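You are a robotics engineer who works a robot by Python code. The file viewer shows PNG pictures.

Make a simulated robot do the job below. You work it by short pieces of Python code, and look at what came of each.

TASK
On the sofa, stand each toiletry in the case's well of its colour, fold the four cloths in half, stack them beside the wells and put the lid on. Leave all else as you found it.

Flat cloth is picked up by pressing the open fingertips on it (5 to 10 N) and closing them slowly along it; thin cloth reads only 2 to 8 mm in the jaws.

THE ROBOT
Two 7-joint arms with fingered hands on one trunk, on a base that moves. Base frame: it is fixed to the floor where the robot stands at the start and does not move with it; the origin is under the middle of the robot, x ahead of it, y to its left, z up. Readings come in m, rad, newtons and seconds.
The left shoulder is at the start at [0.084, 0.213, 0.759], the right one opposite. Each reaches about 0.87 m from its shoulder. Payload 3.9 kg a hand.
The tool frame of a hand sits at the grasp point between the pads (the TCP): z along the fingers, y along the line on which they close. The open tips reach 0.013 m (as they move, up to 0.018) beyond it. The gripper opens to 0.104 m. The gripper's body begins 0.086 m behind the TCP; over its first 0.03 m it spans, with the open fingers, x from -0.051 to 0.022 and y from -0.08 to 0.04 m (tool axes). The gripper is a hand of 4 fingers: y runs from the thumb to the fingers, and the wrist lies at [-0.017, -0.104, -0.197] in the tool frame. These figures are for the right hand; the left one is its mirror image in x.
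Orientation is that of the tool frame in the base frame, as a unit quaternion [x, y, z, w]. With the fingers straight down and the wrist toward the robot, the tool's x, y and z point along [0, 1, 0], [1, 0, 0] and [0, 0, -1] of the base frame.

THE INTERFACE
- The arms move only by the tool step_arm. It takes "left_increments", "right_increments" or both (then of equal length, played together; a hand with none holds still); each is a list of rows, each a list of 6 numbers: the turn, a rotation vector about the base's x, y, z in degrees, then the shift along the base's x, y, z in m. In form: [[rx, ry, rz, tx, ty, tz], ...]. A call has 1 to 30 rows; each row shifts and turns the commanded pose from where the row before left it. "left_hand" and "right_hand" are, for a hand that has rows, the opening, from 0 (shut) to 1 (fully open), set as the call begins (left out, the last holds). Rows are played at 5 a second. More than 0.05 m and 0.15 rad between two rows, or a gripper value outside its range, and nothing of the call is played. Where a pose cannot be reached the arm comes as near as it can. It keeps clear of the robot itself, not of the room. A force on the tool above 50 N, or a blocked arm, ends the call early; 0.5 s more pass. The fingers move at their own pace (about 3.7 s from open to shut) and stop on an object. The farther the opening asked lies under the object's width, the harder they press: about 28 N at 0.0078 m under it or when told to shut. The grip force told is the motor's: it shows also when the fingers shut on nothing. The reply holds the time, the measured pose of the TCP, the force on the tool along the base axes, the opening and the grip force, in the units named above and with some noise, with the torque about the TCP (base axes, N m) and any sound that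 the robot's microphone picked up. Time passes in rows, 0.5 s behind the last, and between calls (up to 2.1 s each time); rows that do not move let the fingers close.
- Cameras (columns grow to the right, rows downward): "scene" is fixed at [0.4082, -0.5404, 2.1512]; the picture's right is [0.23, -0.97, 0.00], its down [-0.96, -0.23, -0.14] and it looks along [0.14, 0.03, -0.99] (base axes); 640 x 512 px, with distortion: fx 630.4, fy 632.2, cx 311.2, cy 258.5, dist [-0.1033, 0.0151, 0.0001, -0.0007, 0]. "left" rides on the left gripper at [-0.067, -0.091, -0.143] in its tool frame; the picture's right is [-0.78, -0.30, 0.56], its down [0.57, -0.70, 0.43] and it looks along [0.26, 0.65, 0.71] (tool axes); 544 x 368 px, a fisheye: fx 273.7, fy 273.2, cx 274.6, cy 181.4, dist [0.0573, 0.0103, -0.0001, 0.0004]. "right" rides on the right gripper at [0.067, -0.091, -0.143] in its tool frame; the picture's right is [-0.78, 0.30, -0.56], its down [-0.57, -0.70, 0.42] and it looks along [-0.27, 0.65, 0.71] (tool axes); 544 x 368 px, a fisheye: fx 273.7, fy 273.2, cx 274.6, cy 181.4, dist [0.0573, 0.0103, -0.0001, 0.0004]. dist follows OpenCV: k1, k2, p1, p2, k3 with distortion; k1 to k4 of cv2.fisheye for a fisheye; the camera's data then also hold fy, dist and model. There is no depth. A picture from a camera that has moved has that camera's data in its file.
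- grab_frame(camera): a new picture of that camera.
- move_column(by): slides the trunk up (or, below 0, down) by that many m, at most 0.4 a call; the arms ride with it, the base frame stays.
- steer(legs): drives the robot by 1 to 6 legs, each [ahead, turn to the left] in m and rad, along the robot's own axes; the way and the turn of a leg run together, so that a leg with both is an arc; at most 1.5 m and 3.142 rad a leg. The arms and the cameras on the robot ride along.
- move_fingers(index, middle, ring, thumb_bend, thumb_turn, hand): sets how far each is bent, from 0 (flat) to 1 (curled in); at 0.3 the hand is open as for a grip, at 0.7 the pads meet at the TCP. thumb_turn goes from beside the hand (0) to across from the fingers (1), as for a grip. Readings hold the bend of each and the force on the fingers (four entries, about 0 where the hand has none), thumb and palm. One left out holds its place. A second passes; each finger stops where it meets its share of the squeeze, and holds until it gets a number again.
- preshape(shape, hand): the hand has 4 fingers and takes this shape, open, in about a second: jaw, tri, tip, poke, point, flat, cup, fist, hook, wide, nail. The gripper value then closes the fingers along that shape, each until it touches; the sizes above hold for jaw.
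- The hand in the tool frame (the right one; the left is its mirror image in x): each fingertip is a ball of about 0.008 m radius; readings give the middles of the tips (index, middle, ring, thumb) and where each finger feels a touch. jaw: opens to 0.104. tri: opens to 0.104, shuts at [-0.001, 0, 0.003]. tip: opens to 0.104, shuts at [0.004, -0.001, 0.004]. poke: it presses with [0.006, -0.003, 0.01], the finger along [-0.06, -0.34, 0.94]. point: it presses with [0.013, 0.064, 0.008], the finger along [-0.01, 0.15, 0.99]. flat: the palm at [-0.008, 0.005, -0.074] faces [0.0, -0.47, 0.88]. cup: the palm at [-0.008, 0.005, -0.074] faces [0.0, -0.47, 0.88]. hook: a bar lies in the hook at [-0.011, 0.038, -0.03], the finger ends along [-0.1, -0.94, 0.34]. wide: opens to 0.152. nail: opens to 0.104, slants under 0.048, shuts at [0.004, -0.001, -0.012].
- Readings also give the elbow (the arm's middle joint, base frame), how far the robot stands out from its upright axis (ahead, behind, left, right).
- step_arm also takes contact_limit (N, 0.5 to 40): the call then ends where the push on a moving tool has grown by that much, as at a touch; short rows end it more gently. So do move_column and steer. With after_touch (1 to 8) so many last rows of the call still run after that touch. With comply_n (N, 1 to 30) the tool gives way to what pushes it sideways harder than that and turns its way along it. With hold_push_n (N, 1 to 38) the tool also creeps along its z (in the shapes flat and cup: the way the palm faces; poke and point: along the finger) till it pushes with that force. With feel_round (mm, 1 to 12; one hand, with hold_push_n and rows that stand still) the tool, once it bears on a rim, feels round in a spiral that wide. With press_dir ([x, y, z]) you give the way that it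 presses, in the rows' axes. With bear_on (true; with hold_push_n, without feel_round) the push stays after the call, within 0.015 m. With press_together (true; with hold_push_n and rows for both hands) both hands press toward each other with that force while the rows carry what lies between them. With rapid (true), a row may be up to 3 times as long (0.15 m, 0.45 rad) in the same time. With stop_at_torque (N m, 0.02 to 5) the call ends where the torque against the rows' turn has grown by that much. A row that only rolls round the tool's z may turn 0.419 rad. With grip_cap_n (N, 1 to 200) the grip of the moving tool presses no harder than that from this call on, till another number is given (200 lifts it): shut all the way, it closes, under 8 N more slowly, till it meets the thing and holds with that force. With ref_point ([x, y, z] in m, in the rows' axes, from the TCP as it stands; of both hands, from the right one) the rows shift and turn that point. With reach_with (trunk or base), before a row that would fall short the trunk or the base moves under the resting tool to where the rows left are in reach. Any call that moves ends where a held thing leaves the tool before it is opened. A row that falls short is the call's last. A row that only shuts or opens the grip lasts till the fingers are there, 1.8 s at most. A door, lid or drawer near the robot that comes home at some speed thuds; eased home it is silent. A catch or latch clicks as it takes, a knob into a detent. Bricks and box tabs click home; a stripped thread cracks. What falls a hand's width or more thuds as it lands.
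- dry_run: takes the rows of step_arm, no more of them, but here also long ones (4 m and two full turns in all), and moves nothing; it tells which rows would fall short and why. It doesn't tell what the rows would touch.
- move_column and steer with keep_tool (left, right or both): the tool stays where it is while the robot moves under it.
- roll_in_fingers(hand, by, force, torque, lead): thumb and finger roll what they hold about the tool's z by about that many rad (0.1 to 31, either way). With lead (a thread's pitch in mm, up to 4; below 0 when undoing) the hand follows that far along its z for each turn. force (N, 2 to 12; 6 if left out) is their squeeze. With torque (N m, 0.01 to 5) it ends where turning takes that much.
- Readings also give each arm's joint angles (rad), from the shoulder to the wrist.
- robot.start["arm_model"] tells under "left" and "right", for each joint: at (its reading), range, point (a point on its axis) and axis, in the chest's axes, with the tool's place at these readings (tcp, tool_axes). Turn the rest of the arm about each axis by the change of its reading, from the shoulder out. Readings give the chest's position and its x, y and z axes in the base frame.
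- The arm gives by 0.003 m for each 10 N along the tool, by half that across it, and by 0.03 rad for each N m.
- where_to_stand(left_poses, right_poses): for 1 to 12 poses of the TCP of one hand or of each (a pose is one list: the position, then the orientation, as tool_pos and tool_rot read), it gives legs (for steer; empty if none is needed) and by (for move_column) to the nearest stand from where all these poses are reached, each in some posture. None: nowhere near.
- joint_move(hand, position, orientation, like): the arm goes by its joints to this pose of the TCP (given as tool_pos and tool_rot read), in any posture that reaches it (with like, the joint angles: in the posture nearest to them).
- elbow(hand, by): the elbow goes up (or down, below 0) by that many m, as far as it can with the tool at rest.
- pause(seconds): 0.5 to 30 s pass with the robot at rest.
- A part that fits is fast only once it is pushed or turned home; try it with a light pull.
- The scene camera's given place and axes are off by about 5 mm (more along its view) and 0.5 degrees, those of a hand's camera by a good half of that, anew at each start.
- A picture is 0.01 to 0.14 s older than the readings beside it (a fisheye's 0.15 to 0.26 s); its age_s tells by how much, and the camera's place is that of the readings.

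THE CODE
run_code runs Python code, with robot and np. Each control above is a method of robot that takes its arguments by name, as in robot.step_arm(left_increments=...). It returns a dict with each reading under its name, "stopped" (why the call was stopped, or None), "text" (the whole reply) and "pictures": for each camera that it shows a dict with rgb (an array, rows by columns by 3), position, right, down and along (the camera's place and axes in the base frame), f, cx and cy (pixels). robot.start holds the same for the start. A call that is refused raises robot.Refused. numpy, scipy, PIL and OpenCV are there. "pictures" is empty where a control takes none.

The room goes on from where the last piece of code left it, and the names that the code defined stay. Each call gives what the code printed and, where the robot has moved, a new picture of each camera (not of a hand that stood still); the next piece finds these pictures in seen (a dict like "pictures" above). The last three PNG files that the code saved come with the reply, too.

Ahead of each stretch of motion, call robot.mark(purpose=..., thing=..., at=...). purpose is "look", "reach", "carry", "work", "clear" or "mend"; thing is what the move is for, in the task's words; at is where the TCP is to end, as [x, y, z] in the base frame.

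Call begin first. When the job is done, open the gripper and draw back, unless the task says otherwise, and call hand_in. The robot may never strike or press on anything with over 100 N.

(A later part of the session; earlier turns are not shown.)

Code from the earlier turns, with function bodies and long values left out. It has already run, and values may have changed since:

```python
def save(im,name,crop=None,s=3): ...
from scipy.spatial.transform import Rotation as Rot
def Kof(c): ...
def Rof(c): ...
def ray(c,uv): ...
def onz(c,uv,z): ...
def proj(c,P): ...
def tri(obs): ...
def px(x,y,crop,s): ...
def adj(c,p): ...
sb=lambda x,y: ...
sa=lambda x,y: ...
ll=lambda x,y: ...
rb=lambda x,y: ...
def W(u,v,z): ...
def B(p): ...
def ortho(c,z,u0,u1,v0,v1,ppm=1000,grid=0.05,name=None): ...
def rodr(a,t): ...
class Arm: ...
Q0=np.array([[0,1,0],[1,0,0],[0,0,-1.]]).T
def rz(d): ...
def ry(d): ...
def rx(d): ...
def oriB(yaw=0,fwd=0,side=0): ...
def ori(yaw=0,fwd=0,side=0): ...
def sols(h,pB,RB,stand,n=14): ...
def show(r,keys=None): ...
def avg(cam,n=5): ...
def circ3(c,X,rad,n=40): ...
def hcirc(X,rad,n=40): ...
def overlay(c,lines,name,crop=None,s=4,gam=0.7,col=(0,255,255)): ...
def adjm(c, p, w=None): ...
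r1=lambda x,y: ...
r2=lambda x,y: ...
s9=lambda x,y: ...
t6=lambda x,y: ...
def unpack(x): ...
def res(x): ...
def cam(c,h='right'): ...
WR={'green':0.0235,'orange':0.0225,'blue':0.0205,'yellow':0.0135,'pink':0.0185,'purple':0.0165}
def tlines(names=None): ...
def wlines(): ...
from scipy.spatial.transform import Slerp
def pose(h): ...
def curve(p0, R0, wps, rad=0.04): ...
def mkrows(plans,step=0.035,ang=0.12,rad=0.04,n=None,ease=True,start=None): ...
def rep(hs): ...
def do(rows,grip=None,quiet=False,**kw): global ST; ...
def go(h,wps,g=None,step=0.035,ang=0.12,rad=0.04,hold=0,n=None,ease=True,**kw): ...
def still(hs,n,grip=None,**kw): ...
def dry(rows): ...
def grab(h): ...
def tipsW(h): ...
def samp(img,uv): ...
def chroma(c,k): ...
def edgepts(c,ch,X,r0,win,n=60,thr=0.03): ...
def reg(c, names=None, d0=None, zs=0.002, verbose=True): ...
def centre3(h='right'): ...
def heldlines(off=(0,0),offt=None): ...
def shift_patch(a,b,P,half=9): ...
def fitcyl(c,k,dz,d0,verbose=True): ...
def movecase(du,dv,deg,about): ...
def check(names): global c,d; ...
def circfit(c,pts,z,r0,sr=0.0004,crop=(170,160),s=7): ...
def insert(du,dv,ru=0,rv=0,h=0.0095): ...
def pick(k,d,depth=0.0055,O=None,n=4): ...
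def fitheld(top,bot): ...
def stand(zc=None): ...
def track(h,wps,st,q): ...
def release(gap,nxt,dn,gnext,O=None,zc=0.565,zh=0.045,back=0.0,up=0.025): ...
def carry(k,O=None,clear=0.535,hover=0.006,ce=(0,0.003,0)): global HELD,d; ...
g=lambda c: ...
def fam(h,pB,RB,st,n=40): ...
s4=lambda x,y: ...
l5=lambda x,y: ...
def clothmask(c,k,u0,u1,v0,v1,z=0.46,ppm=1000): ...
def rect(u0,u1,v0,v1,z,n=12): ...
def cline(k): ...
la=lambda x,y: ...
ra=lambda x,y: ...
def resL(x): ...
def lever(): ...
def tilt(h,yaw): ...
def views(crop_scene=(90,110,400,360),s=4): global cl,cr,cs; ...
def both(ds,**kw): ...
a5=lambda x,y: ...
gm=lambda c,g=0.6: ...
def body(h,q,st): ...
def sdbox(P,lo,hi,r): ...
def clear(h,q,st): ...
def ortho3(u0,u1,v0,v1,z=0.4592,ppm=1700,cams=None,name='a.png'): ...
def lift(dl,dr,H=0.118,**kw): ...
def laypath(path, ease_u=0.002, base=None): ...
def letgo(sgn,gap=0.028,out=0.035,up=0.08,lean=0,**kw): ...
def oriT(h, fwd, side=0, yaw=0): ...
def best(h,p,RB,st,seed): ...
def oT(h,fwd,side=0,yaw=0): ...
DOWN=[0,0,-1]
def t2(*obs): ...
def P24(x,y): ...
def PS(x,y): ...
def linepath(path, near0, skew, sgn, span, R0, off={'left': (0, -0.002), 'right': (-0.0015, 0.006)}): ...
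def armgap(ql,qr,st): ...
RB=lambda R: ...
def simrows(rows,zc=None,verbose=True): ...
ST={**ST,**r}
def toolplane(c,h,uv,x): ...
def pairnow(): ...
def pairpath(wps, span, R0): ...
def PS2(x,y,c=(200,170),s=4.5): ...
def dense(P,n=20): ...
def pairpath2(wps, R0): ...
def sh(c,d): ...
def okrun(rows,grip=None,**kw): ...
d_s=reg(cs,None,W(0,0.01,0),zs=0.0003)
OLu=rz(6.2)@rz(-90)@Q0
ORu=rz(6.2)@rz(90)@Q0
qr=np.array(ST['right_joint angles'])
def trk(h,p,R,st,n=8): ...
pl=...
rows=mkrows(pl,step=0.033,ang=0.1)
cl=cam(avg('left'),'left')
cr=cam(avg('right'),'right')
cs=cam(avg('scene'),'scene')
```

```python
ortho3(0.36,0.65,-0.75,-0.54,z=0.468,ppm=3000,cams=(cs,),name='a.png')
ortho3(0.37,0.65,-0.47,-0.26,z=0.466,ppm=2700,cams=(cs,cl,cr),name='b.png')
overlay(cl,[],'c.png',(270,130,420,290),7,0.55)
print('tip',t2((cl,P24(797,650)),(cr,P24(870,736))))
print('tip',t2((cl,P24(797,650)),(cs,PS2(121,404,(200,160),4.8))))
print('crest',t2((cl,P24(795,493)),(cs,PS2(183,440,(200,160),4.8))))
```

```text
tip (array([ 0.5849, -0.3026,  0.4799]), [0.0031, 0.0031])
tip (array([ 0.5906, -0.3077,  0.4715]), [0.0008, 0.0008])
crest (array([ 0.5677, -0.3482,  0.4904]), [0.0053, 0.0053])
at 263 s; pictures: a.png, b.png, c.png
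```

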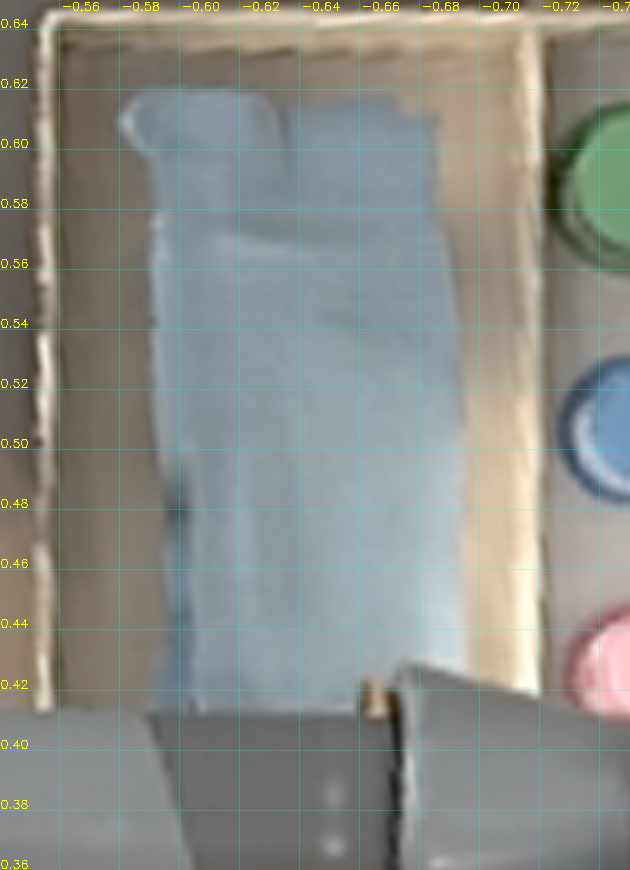

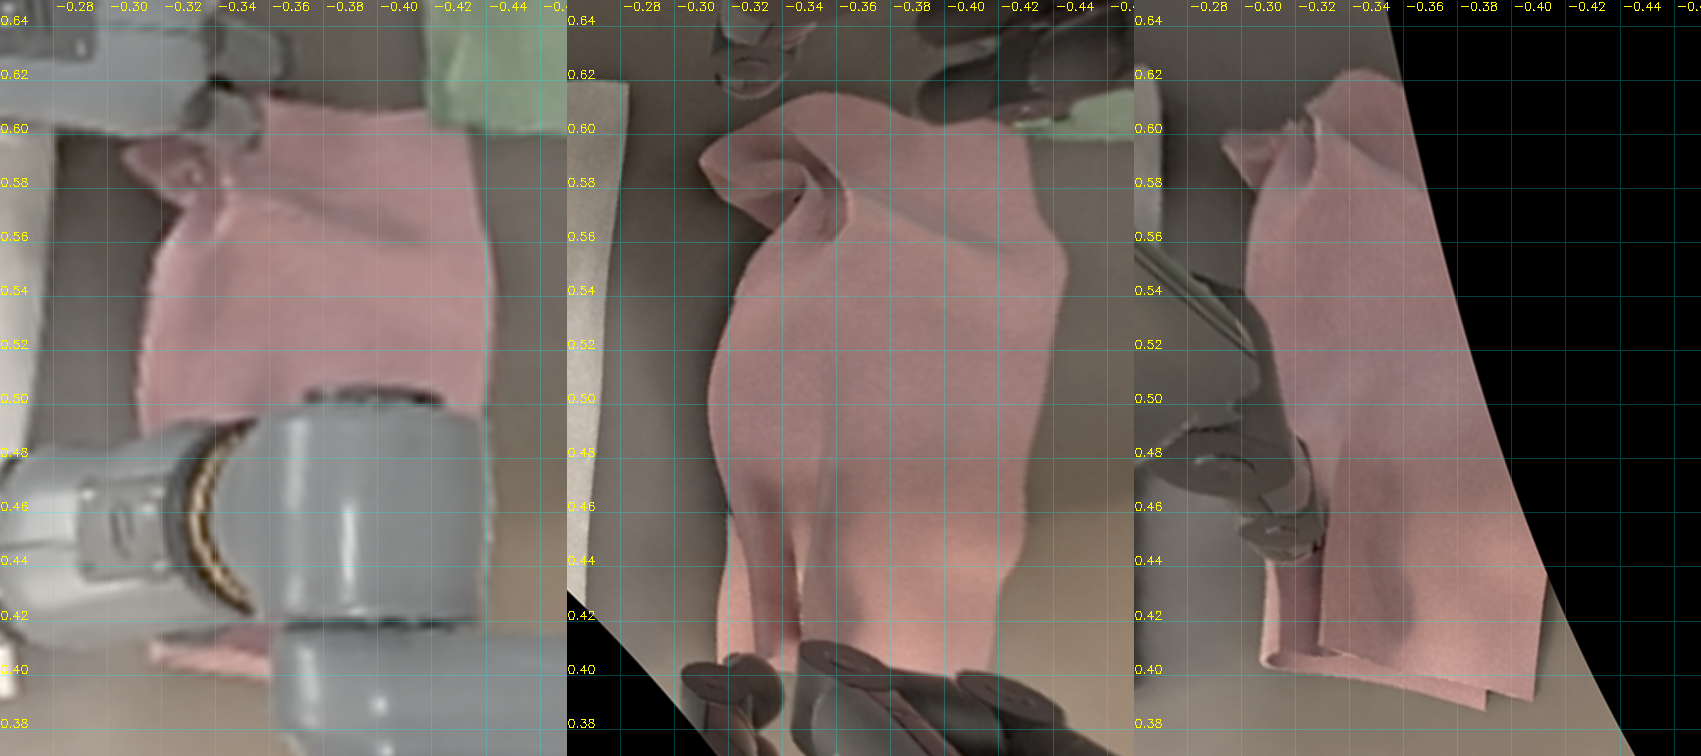

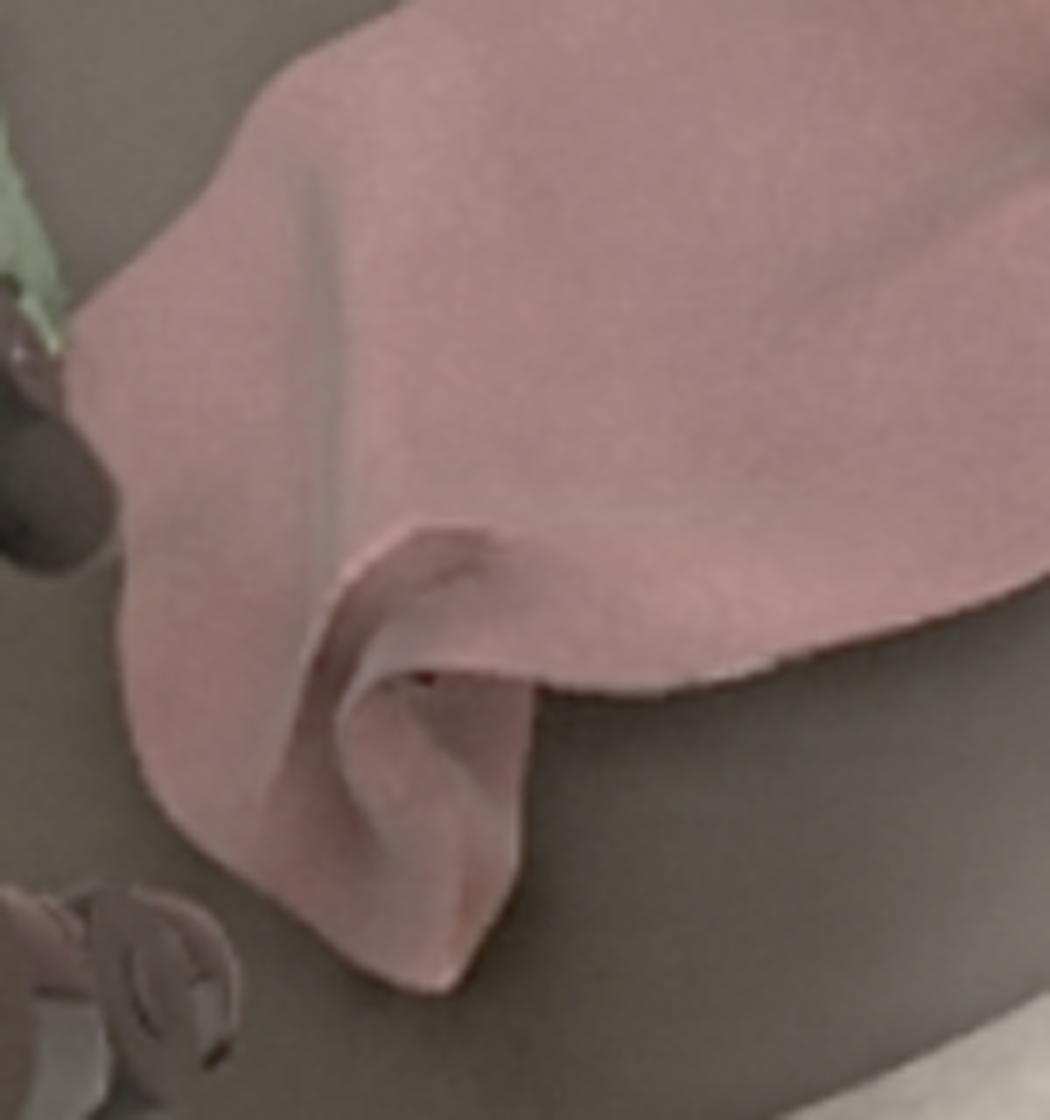

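```python
ORt=rz(6.2)@rx(-2.5)@rz(90)@Q0
pl={'left':[(W(0.5945,-0.311,0.505),OLu),(W(0.5945,-0.311,0.484),OLu)],'right':[(W(0.443,-0.324,0.505),ORt),(W(0.443,-0.324,0.481),ORt)]}
rows=mkrows(pl,step=0.008,ang=0.05,rad=0.01);print(len(rows['left']));simrows(rows)
okrun(rows,{'left':0.0,'right':0.38})
print(B(tipsW('left')).round(4),B(tipsW('right')).round(4))
views()
```

```text
9
max err 0.0001 left clr (0.073, 'fore') right clr (0.259, 'upper') gap ((0.084, ('hand', 'hand')), 5) q end [ 1.16  0.97 -1.58  1.71  1.93 -0.61 -0.94] [ 0.68  0.64 -1.33  2.03  0.84 -0.91 -0.1 ]
t 265.2 stopped None ["left joints allow a turn about the tool's z of: [2.618, -0.175]", "right joints allow a turn about the tool's z of: [2.094, -1.571]"]
  left B [ 0.5953 -0.3108  0.484 ] F [-0.2, 0.1, 0.6] gap 0.0 grip 13.4 ff [0.1, 0.0, 0.0, 0.0, 0.0, 0.0] q [1.155, 0.956, -1.578, 1.702, 1.937, -0.609, -0.942] elb [ 0.4  -0.    0.87]
  right B [ 0.4428 -0.3246  0.4815] F [0.0, 0.4, -0.4] gap 0.0375 grip 0.1 ff [0.0, 0.0, 0.0, 0.0, 0.0, 0.0] q [0.675, 0.637, -1.33, 2.028, 0.845, -0.911, -0.105] elb [ 0.35 -0.75  0.73]
[[ 0.5887 -0.3169  0.4792]
 [ 0.6066 -0.3134  0.4813]
 [ 0.6255 -0.3038  0.5463]
 [ 0.5949 -0.3074  0.4817]] [[ 0.4337 -0.2962  0.4758]
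 [ 0.4537 -0.2982  0.4763]
 [ 0.4723 -0.3294  0.5356]
 [ 0.4433 -0.3536  0.4802]]
at 267 s; pictures: scene, right, left, a.png, b.png, c.png
```

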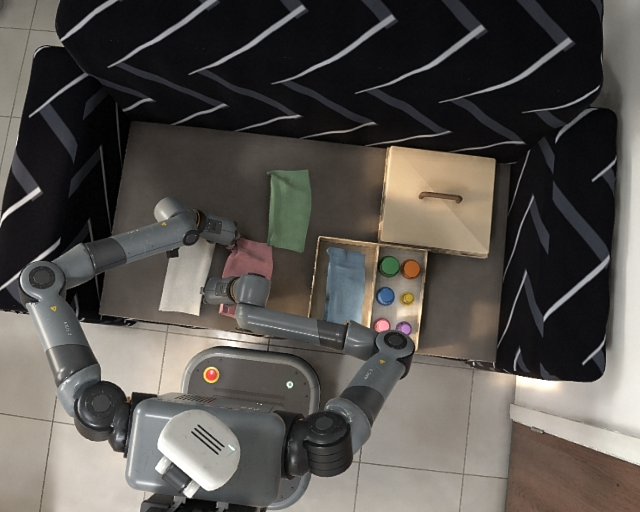

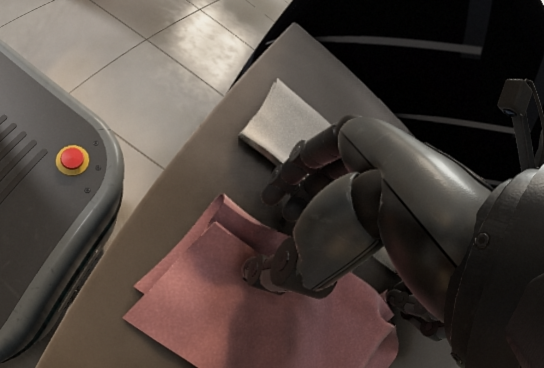

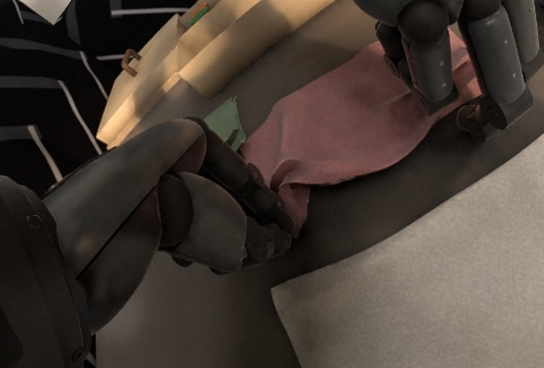

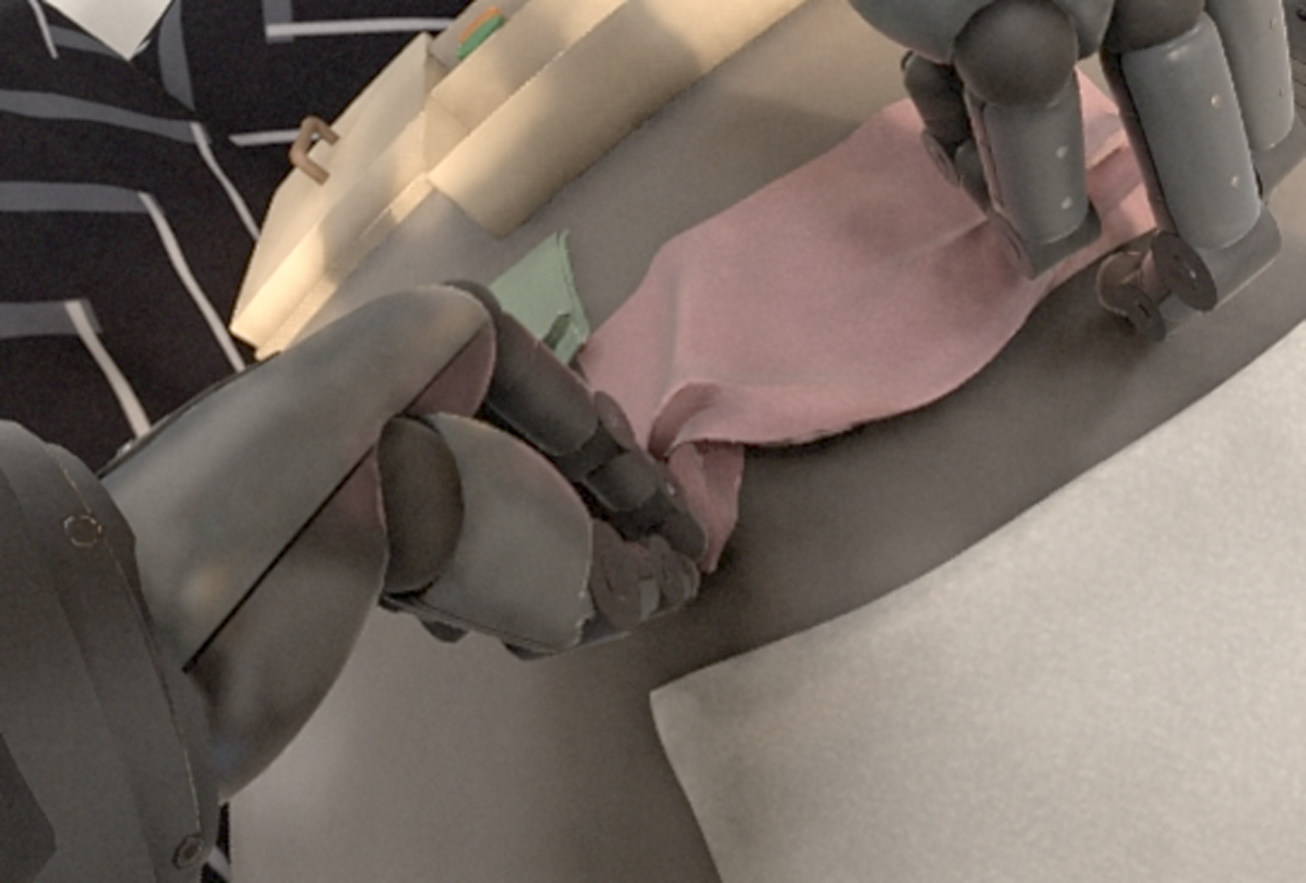

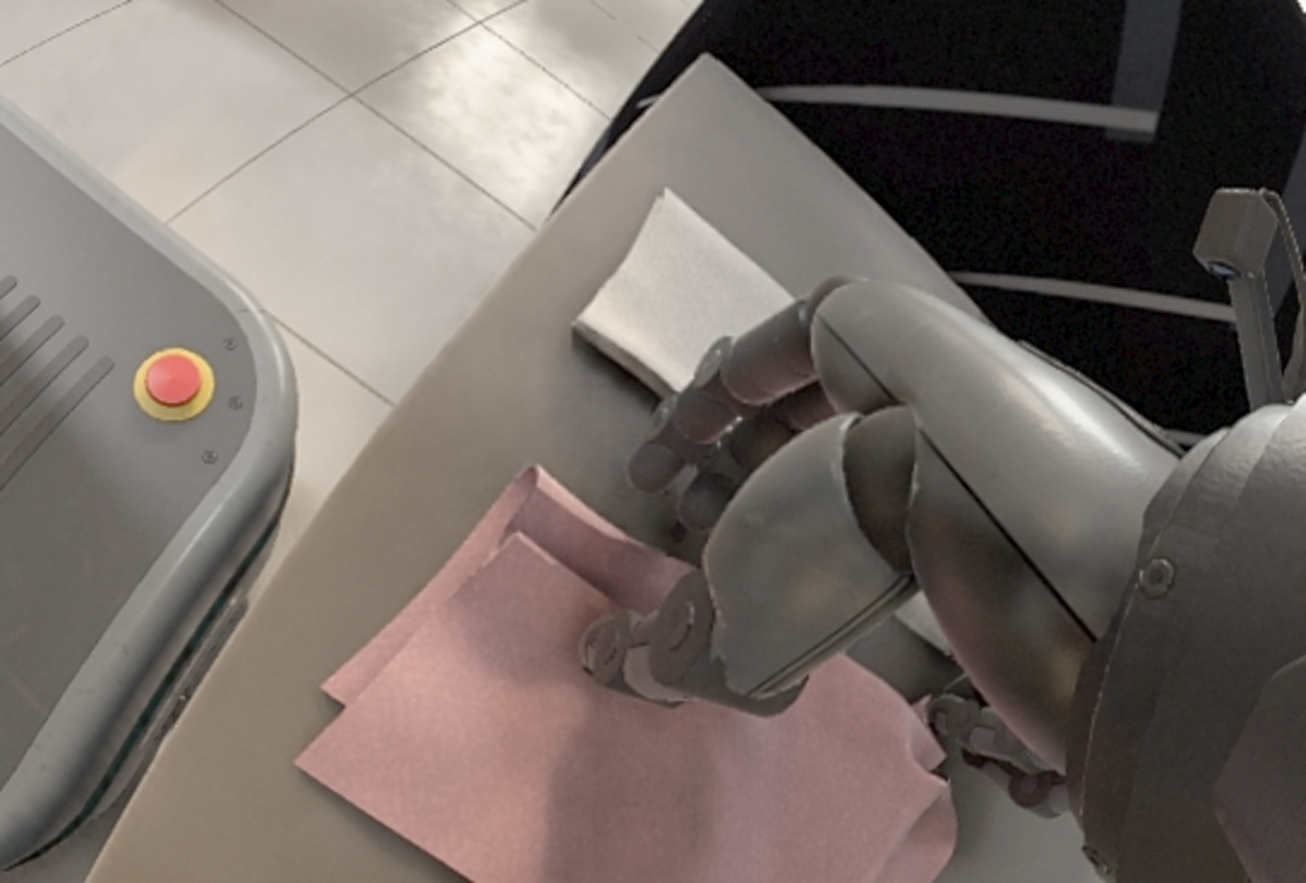

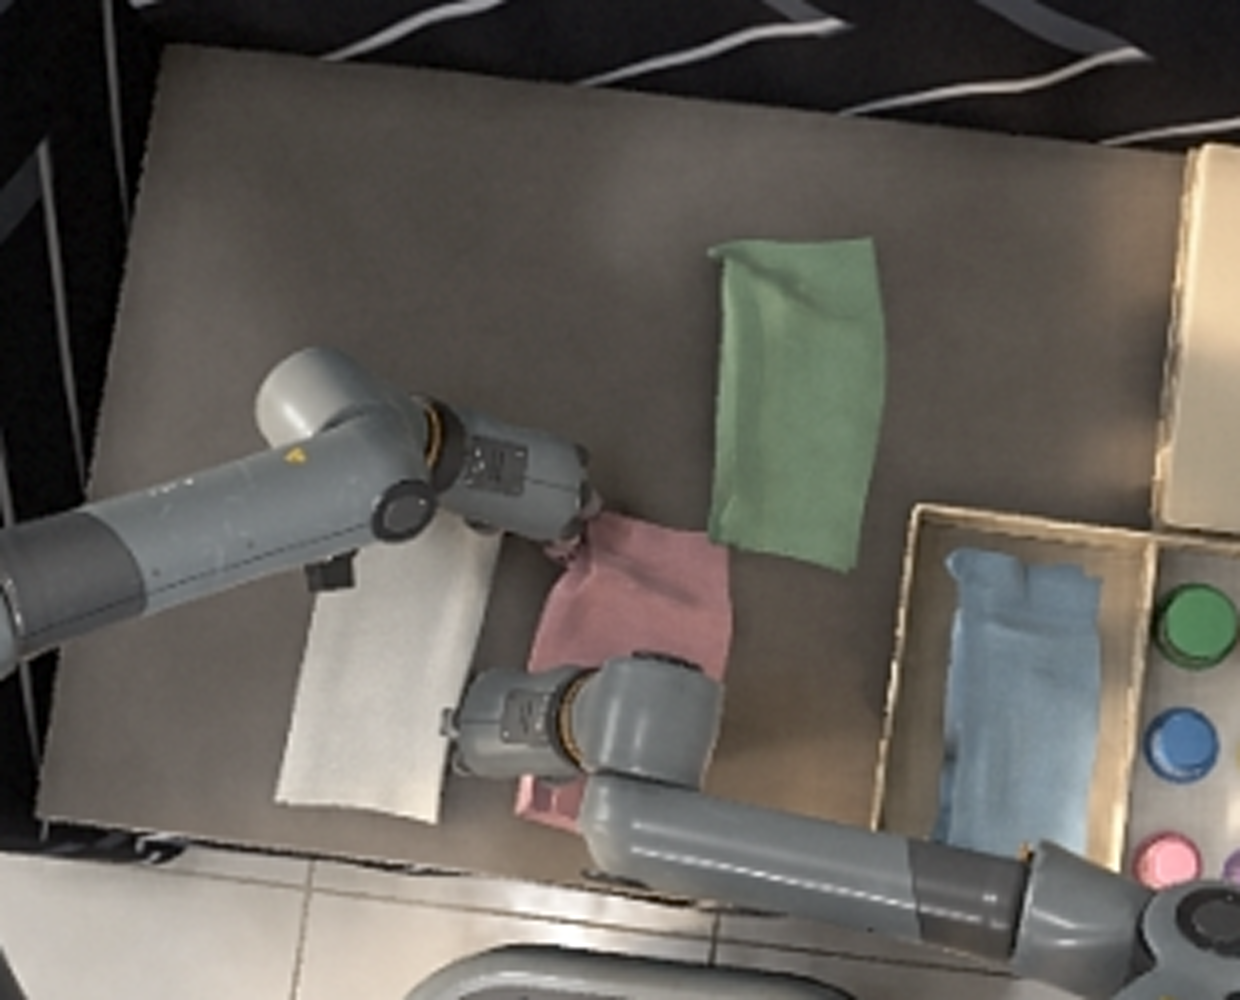

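```python
do({'left':[[0,0,0,*W(-0.0005,-0.002,-0.001)]]*2+[[0]*6]*4,'right':[[0,0,0,0,0,-0.001]]*2+[[0]*6]*4},hold_push_n=4,press_dir=DOWN);lever()
print(B(tipsW('left')).round(4),B(tipsW('right')).round(4))
robot.mark(purpose="mend",thing="pink cloth",at=list(map(float,W(0.624,-0.314,0.477))))
do({'left':[[0,0,0,*W(0.0042,0.0002,0)]]*7},hold_push_n=3.5,press_dir=DOWN);lever()
views()
```

```text
t 270.6 stopped None ["left joints allow a turn about the tool's z of: [2.618, -0.175]", "right joints allow a turn about the tool's z of: [2.094, -1.396]"]
  left B [ 0.5941 -0.3149  0.4769] F [-0.2, 0.3, 2.7] gap 0.0 grip 12.7 ff [0.1, 0.2, 0.0, 0.1, 0.0, 0.0] q [1.145, 0.939, -1.583, 1.689, 1.925, -0.599, -0.939] elb [ 0.4  -0.01  0.87]
  right B [ 0.4427 -0.3244  0.4725] F [0.4, 0.1, 3.6] gap 0.0383 grip 0.0 ff [3.6, 0.3, 0.0, 0.0, 0.0, 0.1] q [0.665, 0.628, -1.339, 2.004, 0.84, -0.888, -0.119] elb [ 0.35 -0.75  0.72]
lever v,u,Fz {'left': (0.0, -0.004, 2.7), 'right': (0.044, -0.02, 3.6)}
[[ 0.5875 -0.321   0.4721]
 [ 0.6054 -0.3175  0.4742]
 [ 0.624  -0.3101  0.5405]
 [ 0.5937 -0.3115  0.4746]] [[ 0.4337 -0.2976  0.4679]
 [ 0.4535 -0.298   0.4674]
 [ 0.4721 -0.3295  0.5266]
 [ 0.4431 -0.3534  0.4711]]
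t 272.7 stopped None ["left joints allow a turn about the tool's z of: [2.443, -0.175]"]
  left B [ 0.6231 -0.313   0.4759] F [-1.5, 0.1, 4.0] gap 0.0 grip 13.0 ff [0.1, 0.0, 0.0, 0.0, 0.0, 0.0] q [1.124, 0.871, -1.513, 1.543, 1.979, -0.684, -1.026] elb [ 0.4  -0.02  0.85]
lever v,u,Fz {'left': (0.001, -0.007, 4.0), 'right': (0.029, -0.023, 3.4)}
at 275 s; pictures: scene, right, left, a.png, b.png, c.png
```

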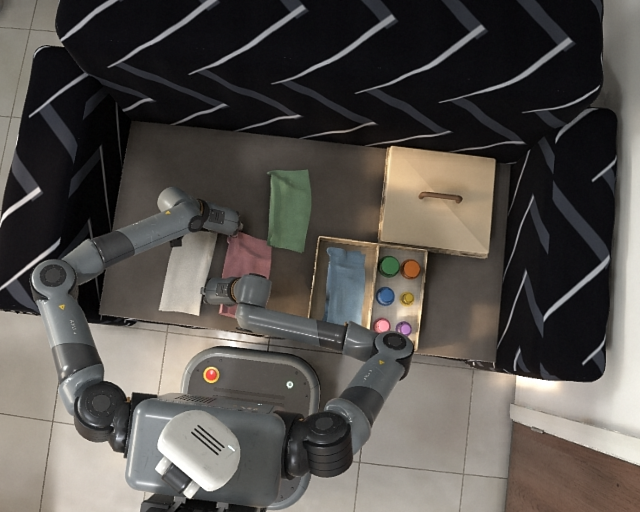

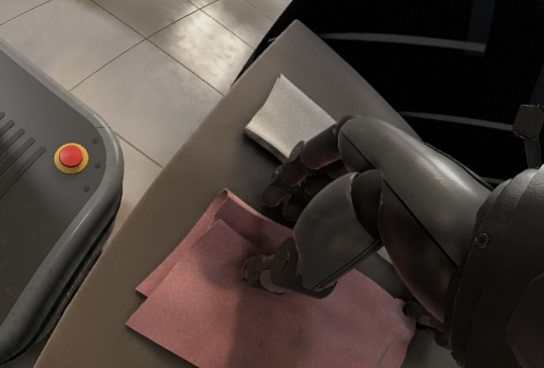

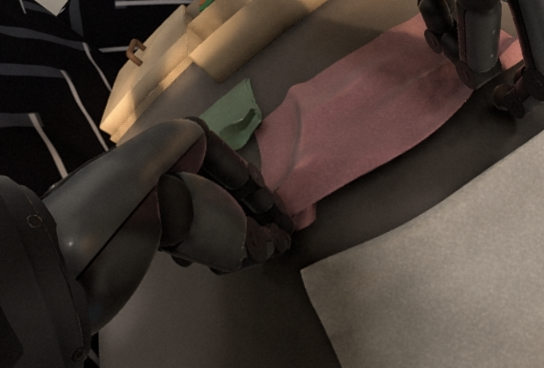

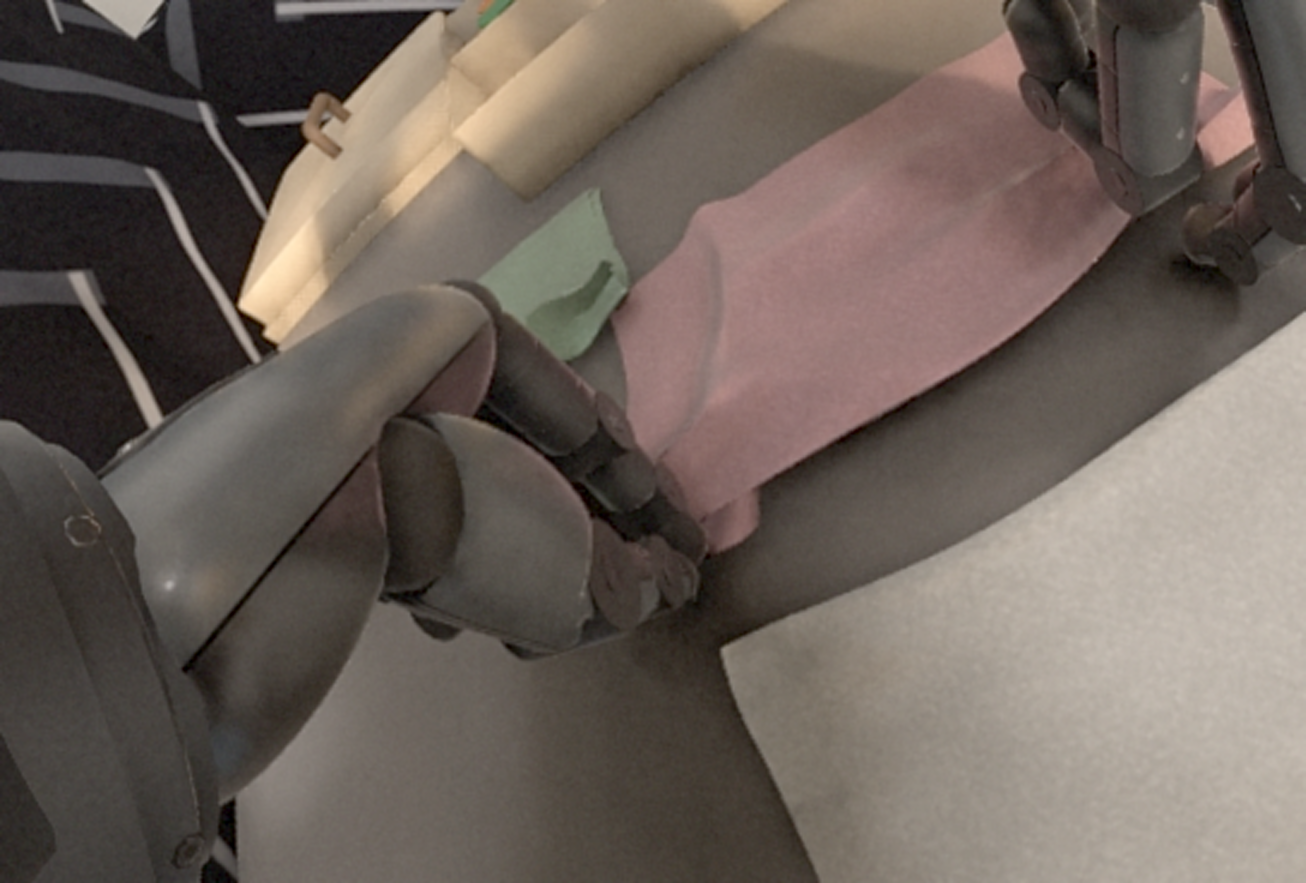

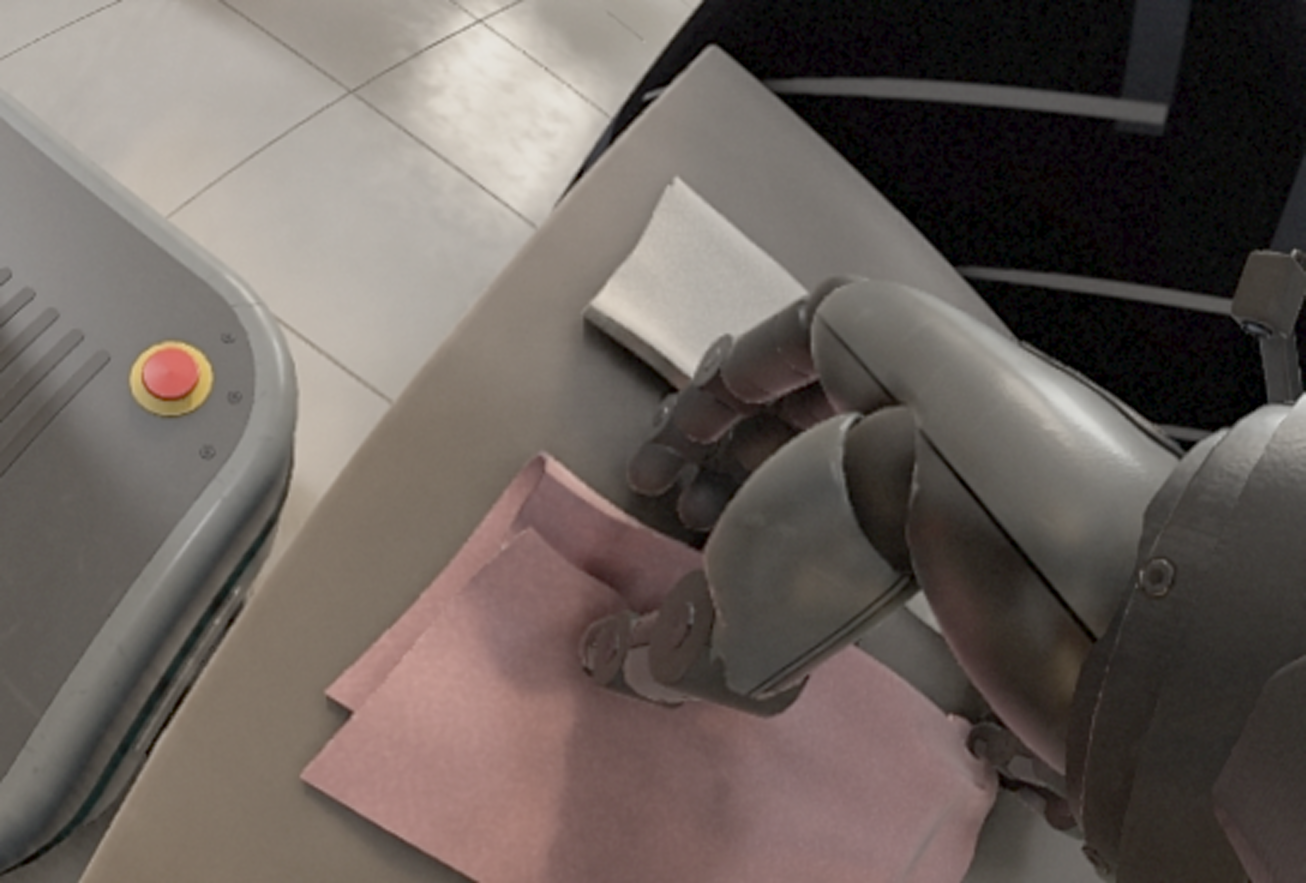

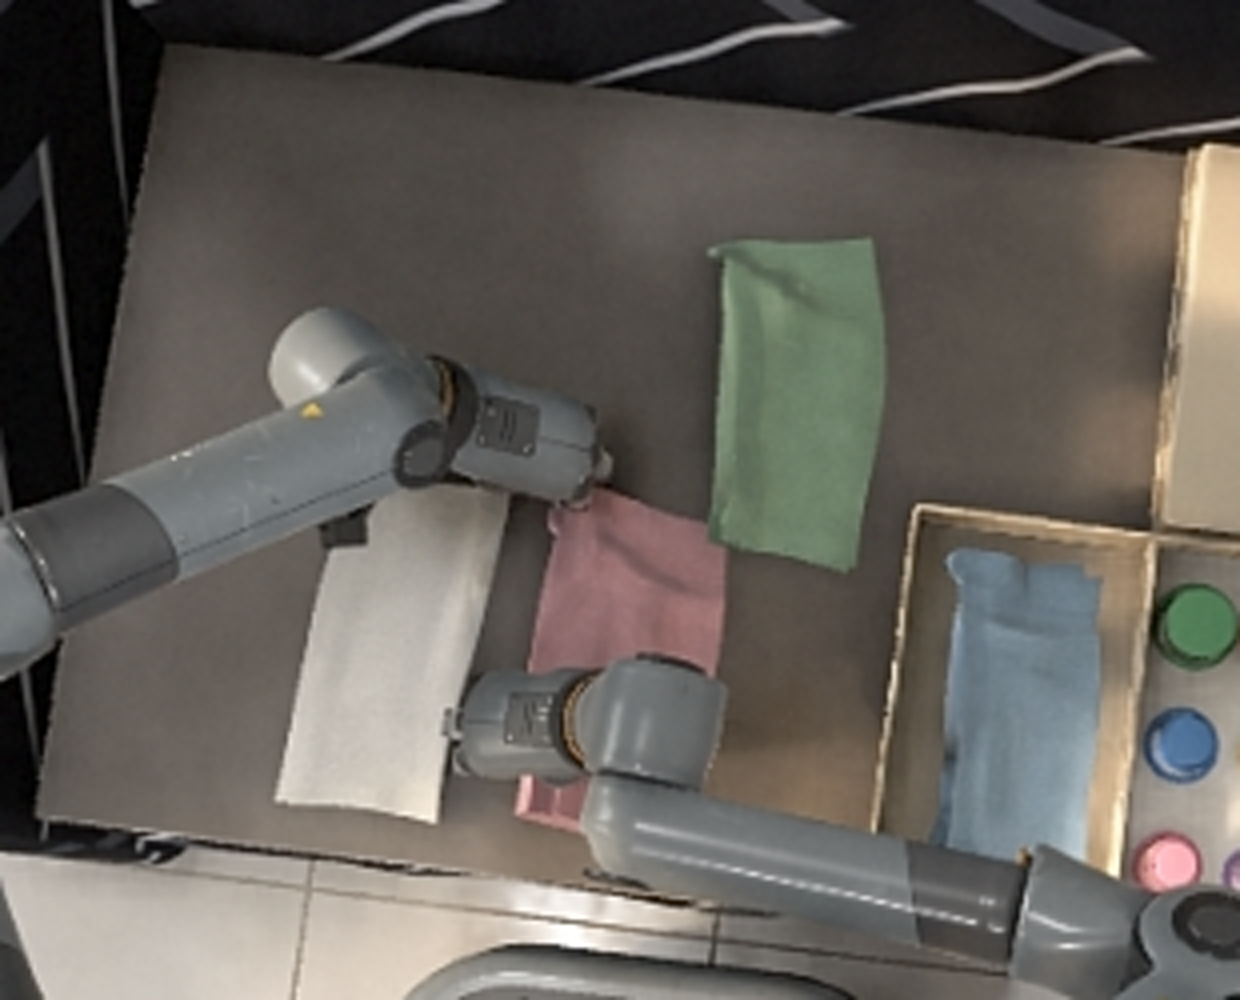

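```python
robot.mark(purpose="reach",thing="pink cloth",at=list(map(float,W(0.603,-0.327,0.477))))
pr,Rr_=pose('right');pl_,Rl_=pose('left')
do({'left':[[0,0,0,0,0,z] for z in(0.005,0.01,0.01)]},quiet=True)
pl={'left':[(W(0.606,-0.325,0.506),OLu)],'right':[(pr+[0,0,0.001],rz(6.2)@rx(-0.4)@rz(90)@Q0)]}
rows=mkrows(pl,n=6);okrun(rows,{'left':0.33})
print(B(tipsW('left')).round(4),B(tipsW('right')).round(4));lever()
cl=cam(avg('left'),'left');cs=grab('scene');cr=grab('right')
overlay(cl,[],'a.png',(230,40,500,300),4.2,0.55)
ortho3(0.50,0.66,-0.45,-0.27,z=0.468,ppm=3300,cams=(cs,cl),name='b.png')
```

```text
t 278.3 stopped None ["left joints allow a turn about the tool's z of: [2.618, -0.175]", "right joints allow a turn about the tool's z of: [2.094, -1.745]"]
  left B [ 0.6061 -0.3255  0.5061] F [0.1, 0.4, 0.4] gap 0.0335 grip 0.2 ff [0.1, 0.0, 0.0, 0.0, 0.0, 0.1] q [1.175, 0.942, -1.536, 1.702, 1.913, -0.653, -0.887] elb [ 0.4  -0.01  0.88]
  right B [ 0.4429 -0.3248  0.4724] F [0.5, 0.1, 2.5] gap 0.04 grip 0.1 ff [0.0, 0.0, 0.0, 0.1, 0.1, 0.0] q [0.649, 0.642, -1.332, 2.012, 0.834, -0.862, -0.126] elb [ 0.34 -0.75  0.72]
[[ 0.5973 -0.35    0.5023]
 [ 0.6169 -0.3503  0.5019]
 [ 0.6362 -0.3185  0.5597]
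 [ 0.6063 -0.2989  0.5028]] [[ 0.4343 -0.2958  0.4673]
 [ 0.4545 -0.2963  0.4681]
 [ 0.4721 -0.3314  0.5264]
 [ 0.4431 -0.3526  0.47  ]]
lever v,u,Fz {'left': (-0.072, -0.033, 0.4), 'right': (-0.023, -0.011, 2.5)}
at 278 s; pictures: scene, left, a.png, b.png
```

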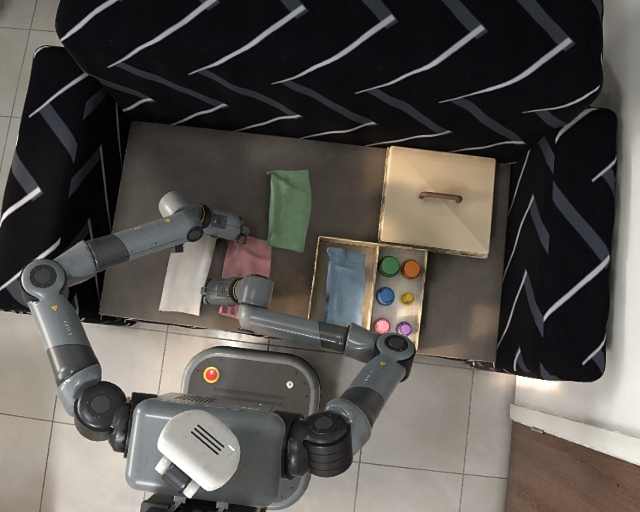

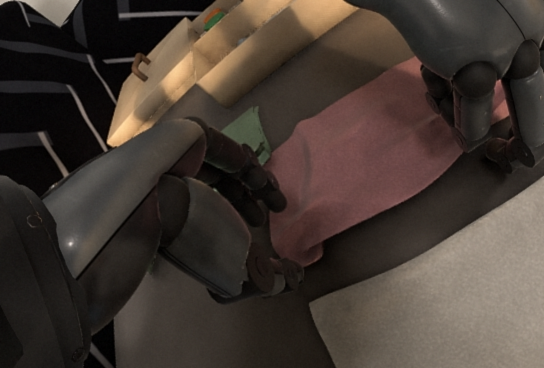

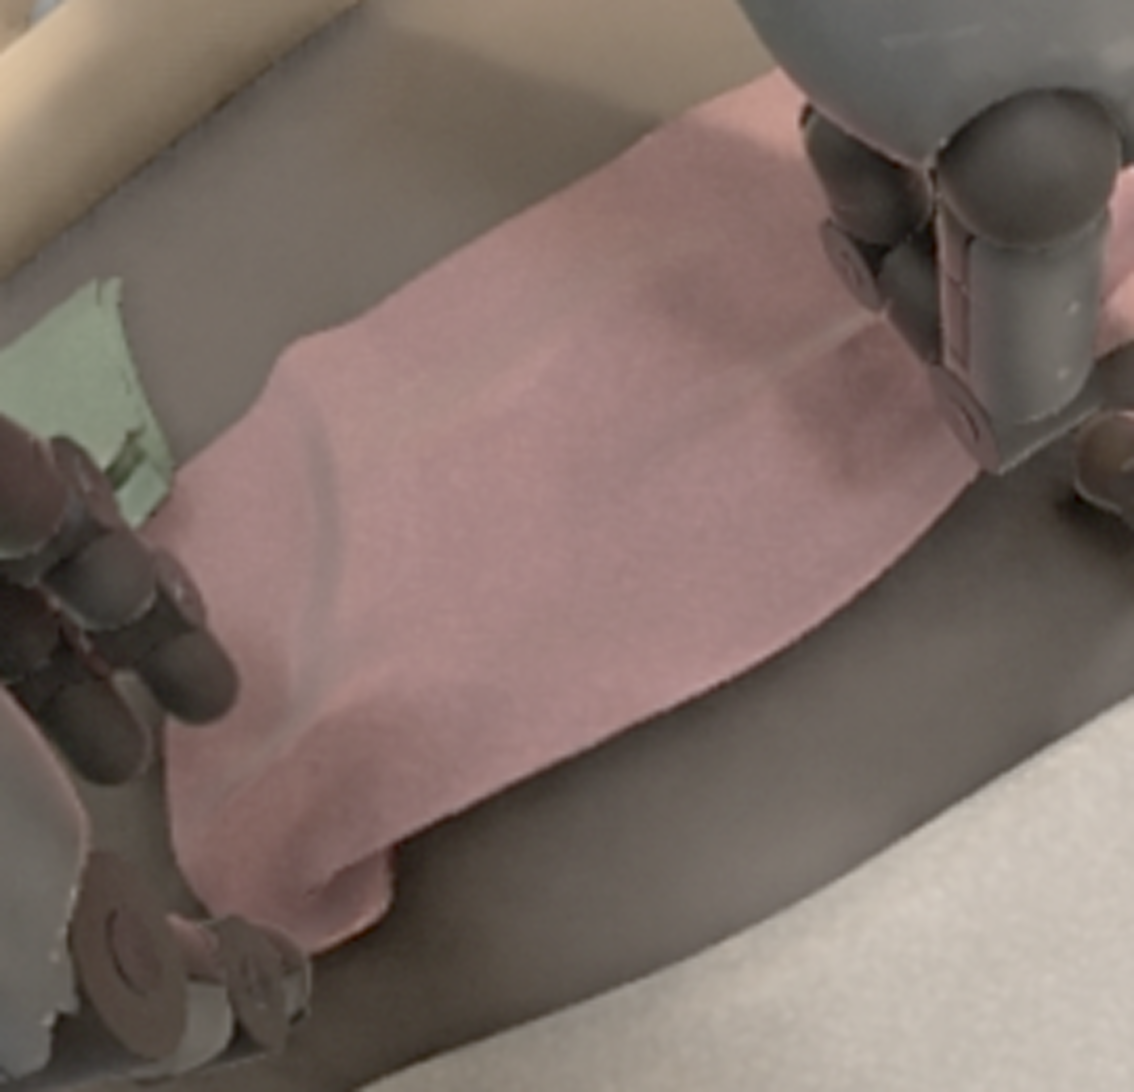

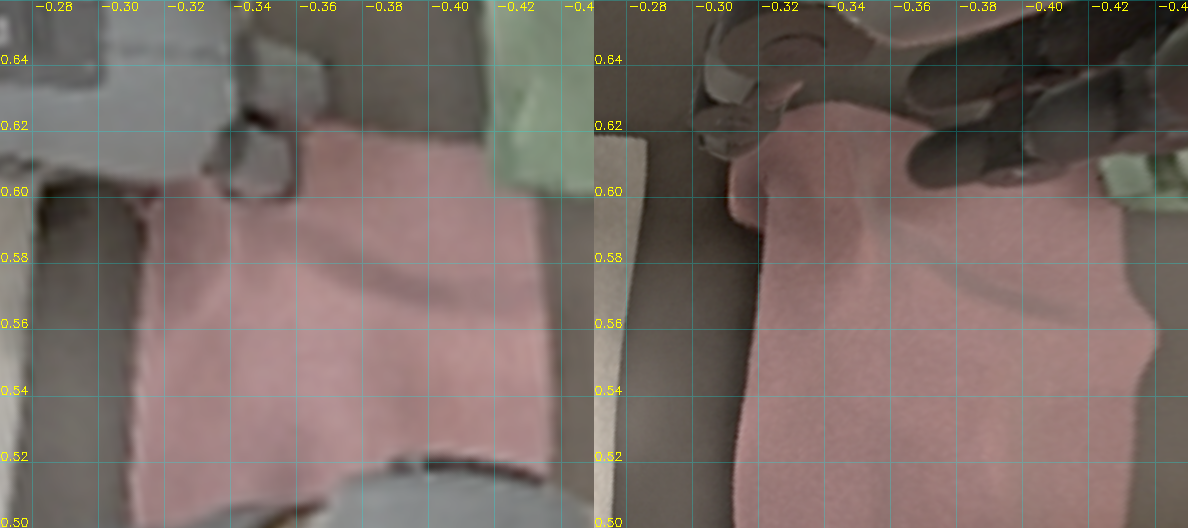

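```python
OLt=rz(6.2)@rx(-1.5)@rz(-90)@Q0
go('left',[(W(0.602,-0.3255,0.492),OLt),(W(0.602,-0.3255,0.480),OLt)],step=0.01,rad=0.005)
still(['left','right'],4,hold_push_n=5,press_dir=DOWN);lever()
print(B(tipsW('left')).round(4),B(tipsW('right')).round(4))
still(['left','right'],9,{'left':0,'right':0},hold_push_n=5,grip_cap_n=13,press_dir=DOWN);lever()
print(B(tipsW('left')).round(4),B(tipsW('right')).round(4))
views()
```

```text
t 279.5 stopped None ["left joints allow a turn about the tool's z of: [2.618, -0.175]"]
  left B [ 0.6018 -0.3259  0.4798] F [0.0, 0.0, 0.1] gap 0.0332 grip 0.1 ff [0.1, 0.2, 0.1, 0.1, 0.1, 0.0] q [1.115, 0.913, -1.529, 1.649, 1.955, -0.614, -0.976] elb [ 0.4  -0.01  0.86]
t 280.9 stopped None ["left joints allow a turn about the tool's z of: [2.618, -0.175]", "right joints allow a turn about the tool's z of: [2.094, -1.571]"]
  left B [ 0.6021 -0.3259  0.4762] F [-0.4, 0.3, 4.0] gap 0.0335 grip 0.1 ff [0.1, 0.0, 0.0, 0.0, 3.2, 0.1] q [1.108, 0.904, -1.529, 1.639, 1.951, -0.614, -0.979] elb [ 0.4  -0.01  0.86]
  right B [ 0.4428 -0.3245  0.472 ] F [0.6, 0.0, 4.2] gap 0.0402 grip 0.1 ff [0.3, 0.1, 0.0, 0.1, 0.1, 0.0] q [0.651, 0.639, -1.335, 2.007, 0.833, -0.862, -0.127] elb [ 0.34 -0.75  0.72]
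lever v,u,Fz {'left': (0.02, 0.005, 4.0), 'right': (-0.023, -0.005, 4.2)}
[[ 0.5936 -0.3507  0.4734]
 [ 0.6132 -0.3508  0.4729]
 [ 0.6322 -0.3167  0.5294]
 [ 0.6021 -0.2996  0.4719]] [[ 0.4335 -0.2965  0.4678]
 [ 0.4544 -0.296   0.4676]
 [ 0.4721 -0.3309  0.5261]
 [ 0.4429 -0.3535  0.4695]]
t 284.9 stopped None ["left joints allow a turn about the tool's z of: [2.618, -0.175]", "right joints allow a turn about the tool's z of: [2.094, -1.571]"]
  left B [ 0.602  -0.3267  0.477 ] F [-0.6, -1.2, 5.7] gap 0.0 grip 13.1 ff [0.1, 0.0, 0.0, 0.0, 0.1, 0.0] q [1.107, 0.906, -1.524, 1.641, 1.951, -0.613, -0.983] elb [ 0.4  -0.01  0.86]
  right B [ 0.4429 -0.3243  0.4723] F [0.5, 0.8, 5.0] gap 0.0 grip 13.3 ff [0.0, 0.0, 0.0, 0.1, 0.0, 0.1] q [0.649, 0.639, -1.333, 2.009, 0.833, -0.859, -0.127] elb [ 0.34 -0.75  0.72]
lever v,u,Fz {'left': (0.004, 0.008, 5.7), 'right': (-0.004, 0.002, 5.0)}
[[ 0.5939 -0.3385  0.4739]
 [ 0.6131 -0.3327  0.4726]
 [ 0.6316 -0.3187  0.5416]
 [ 0.6012 -0.3217  0.4739]] [[ 0.4359 -0.3264  0.47  ]
 [ 0.4541 -0.3249  0.4682]
 [ 0.472  -0.3287  0.5368]
 [ 0.4439 -0.3412  0.4691]]
at 285 s; pictures: scene, right, left, a.png, b.png, c.png
```

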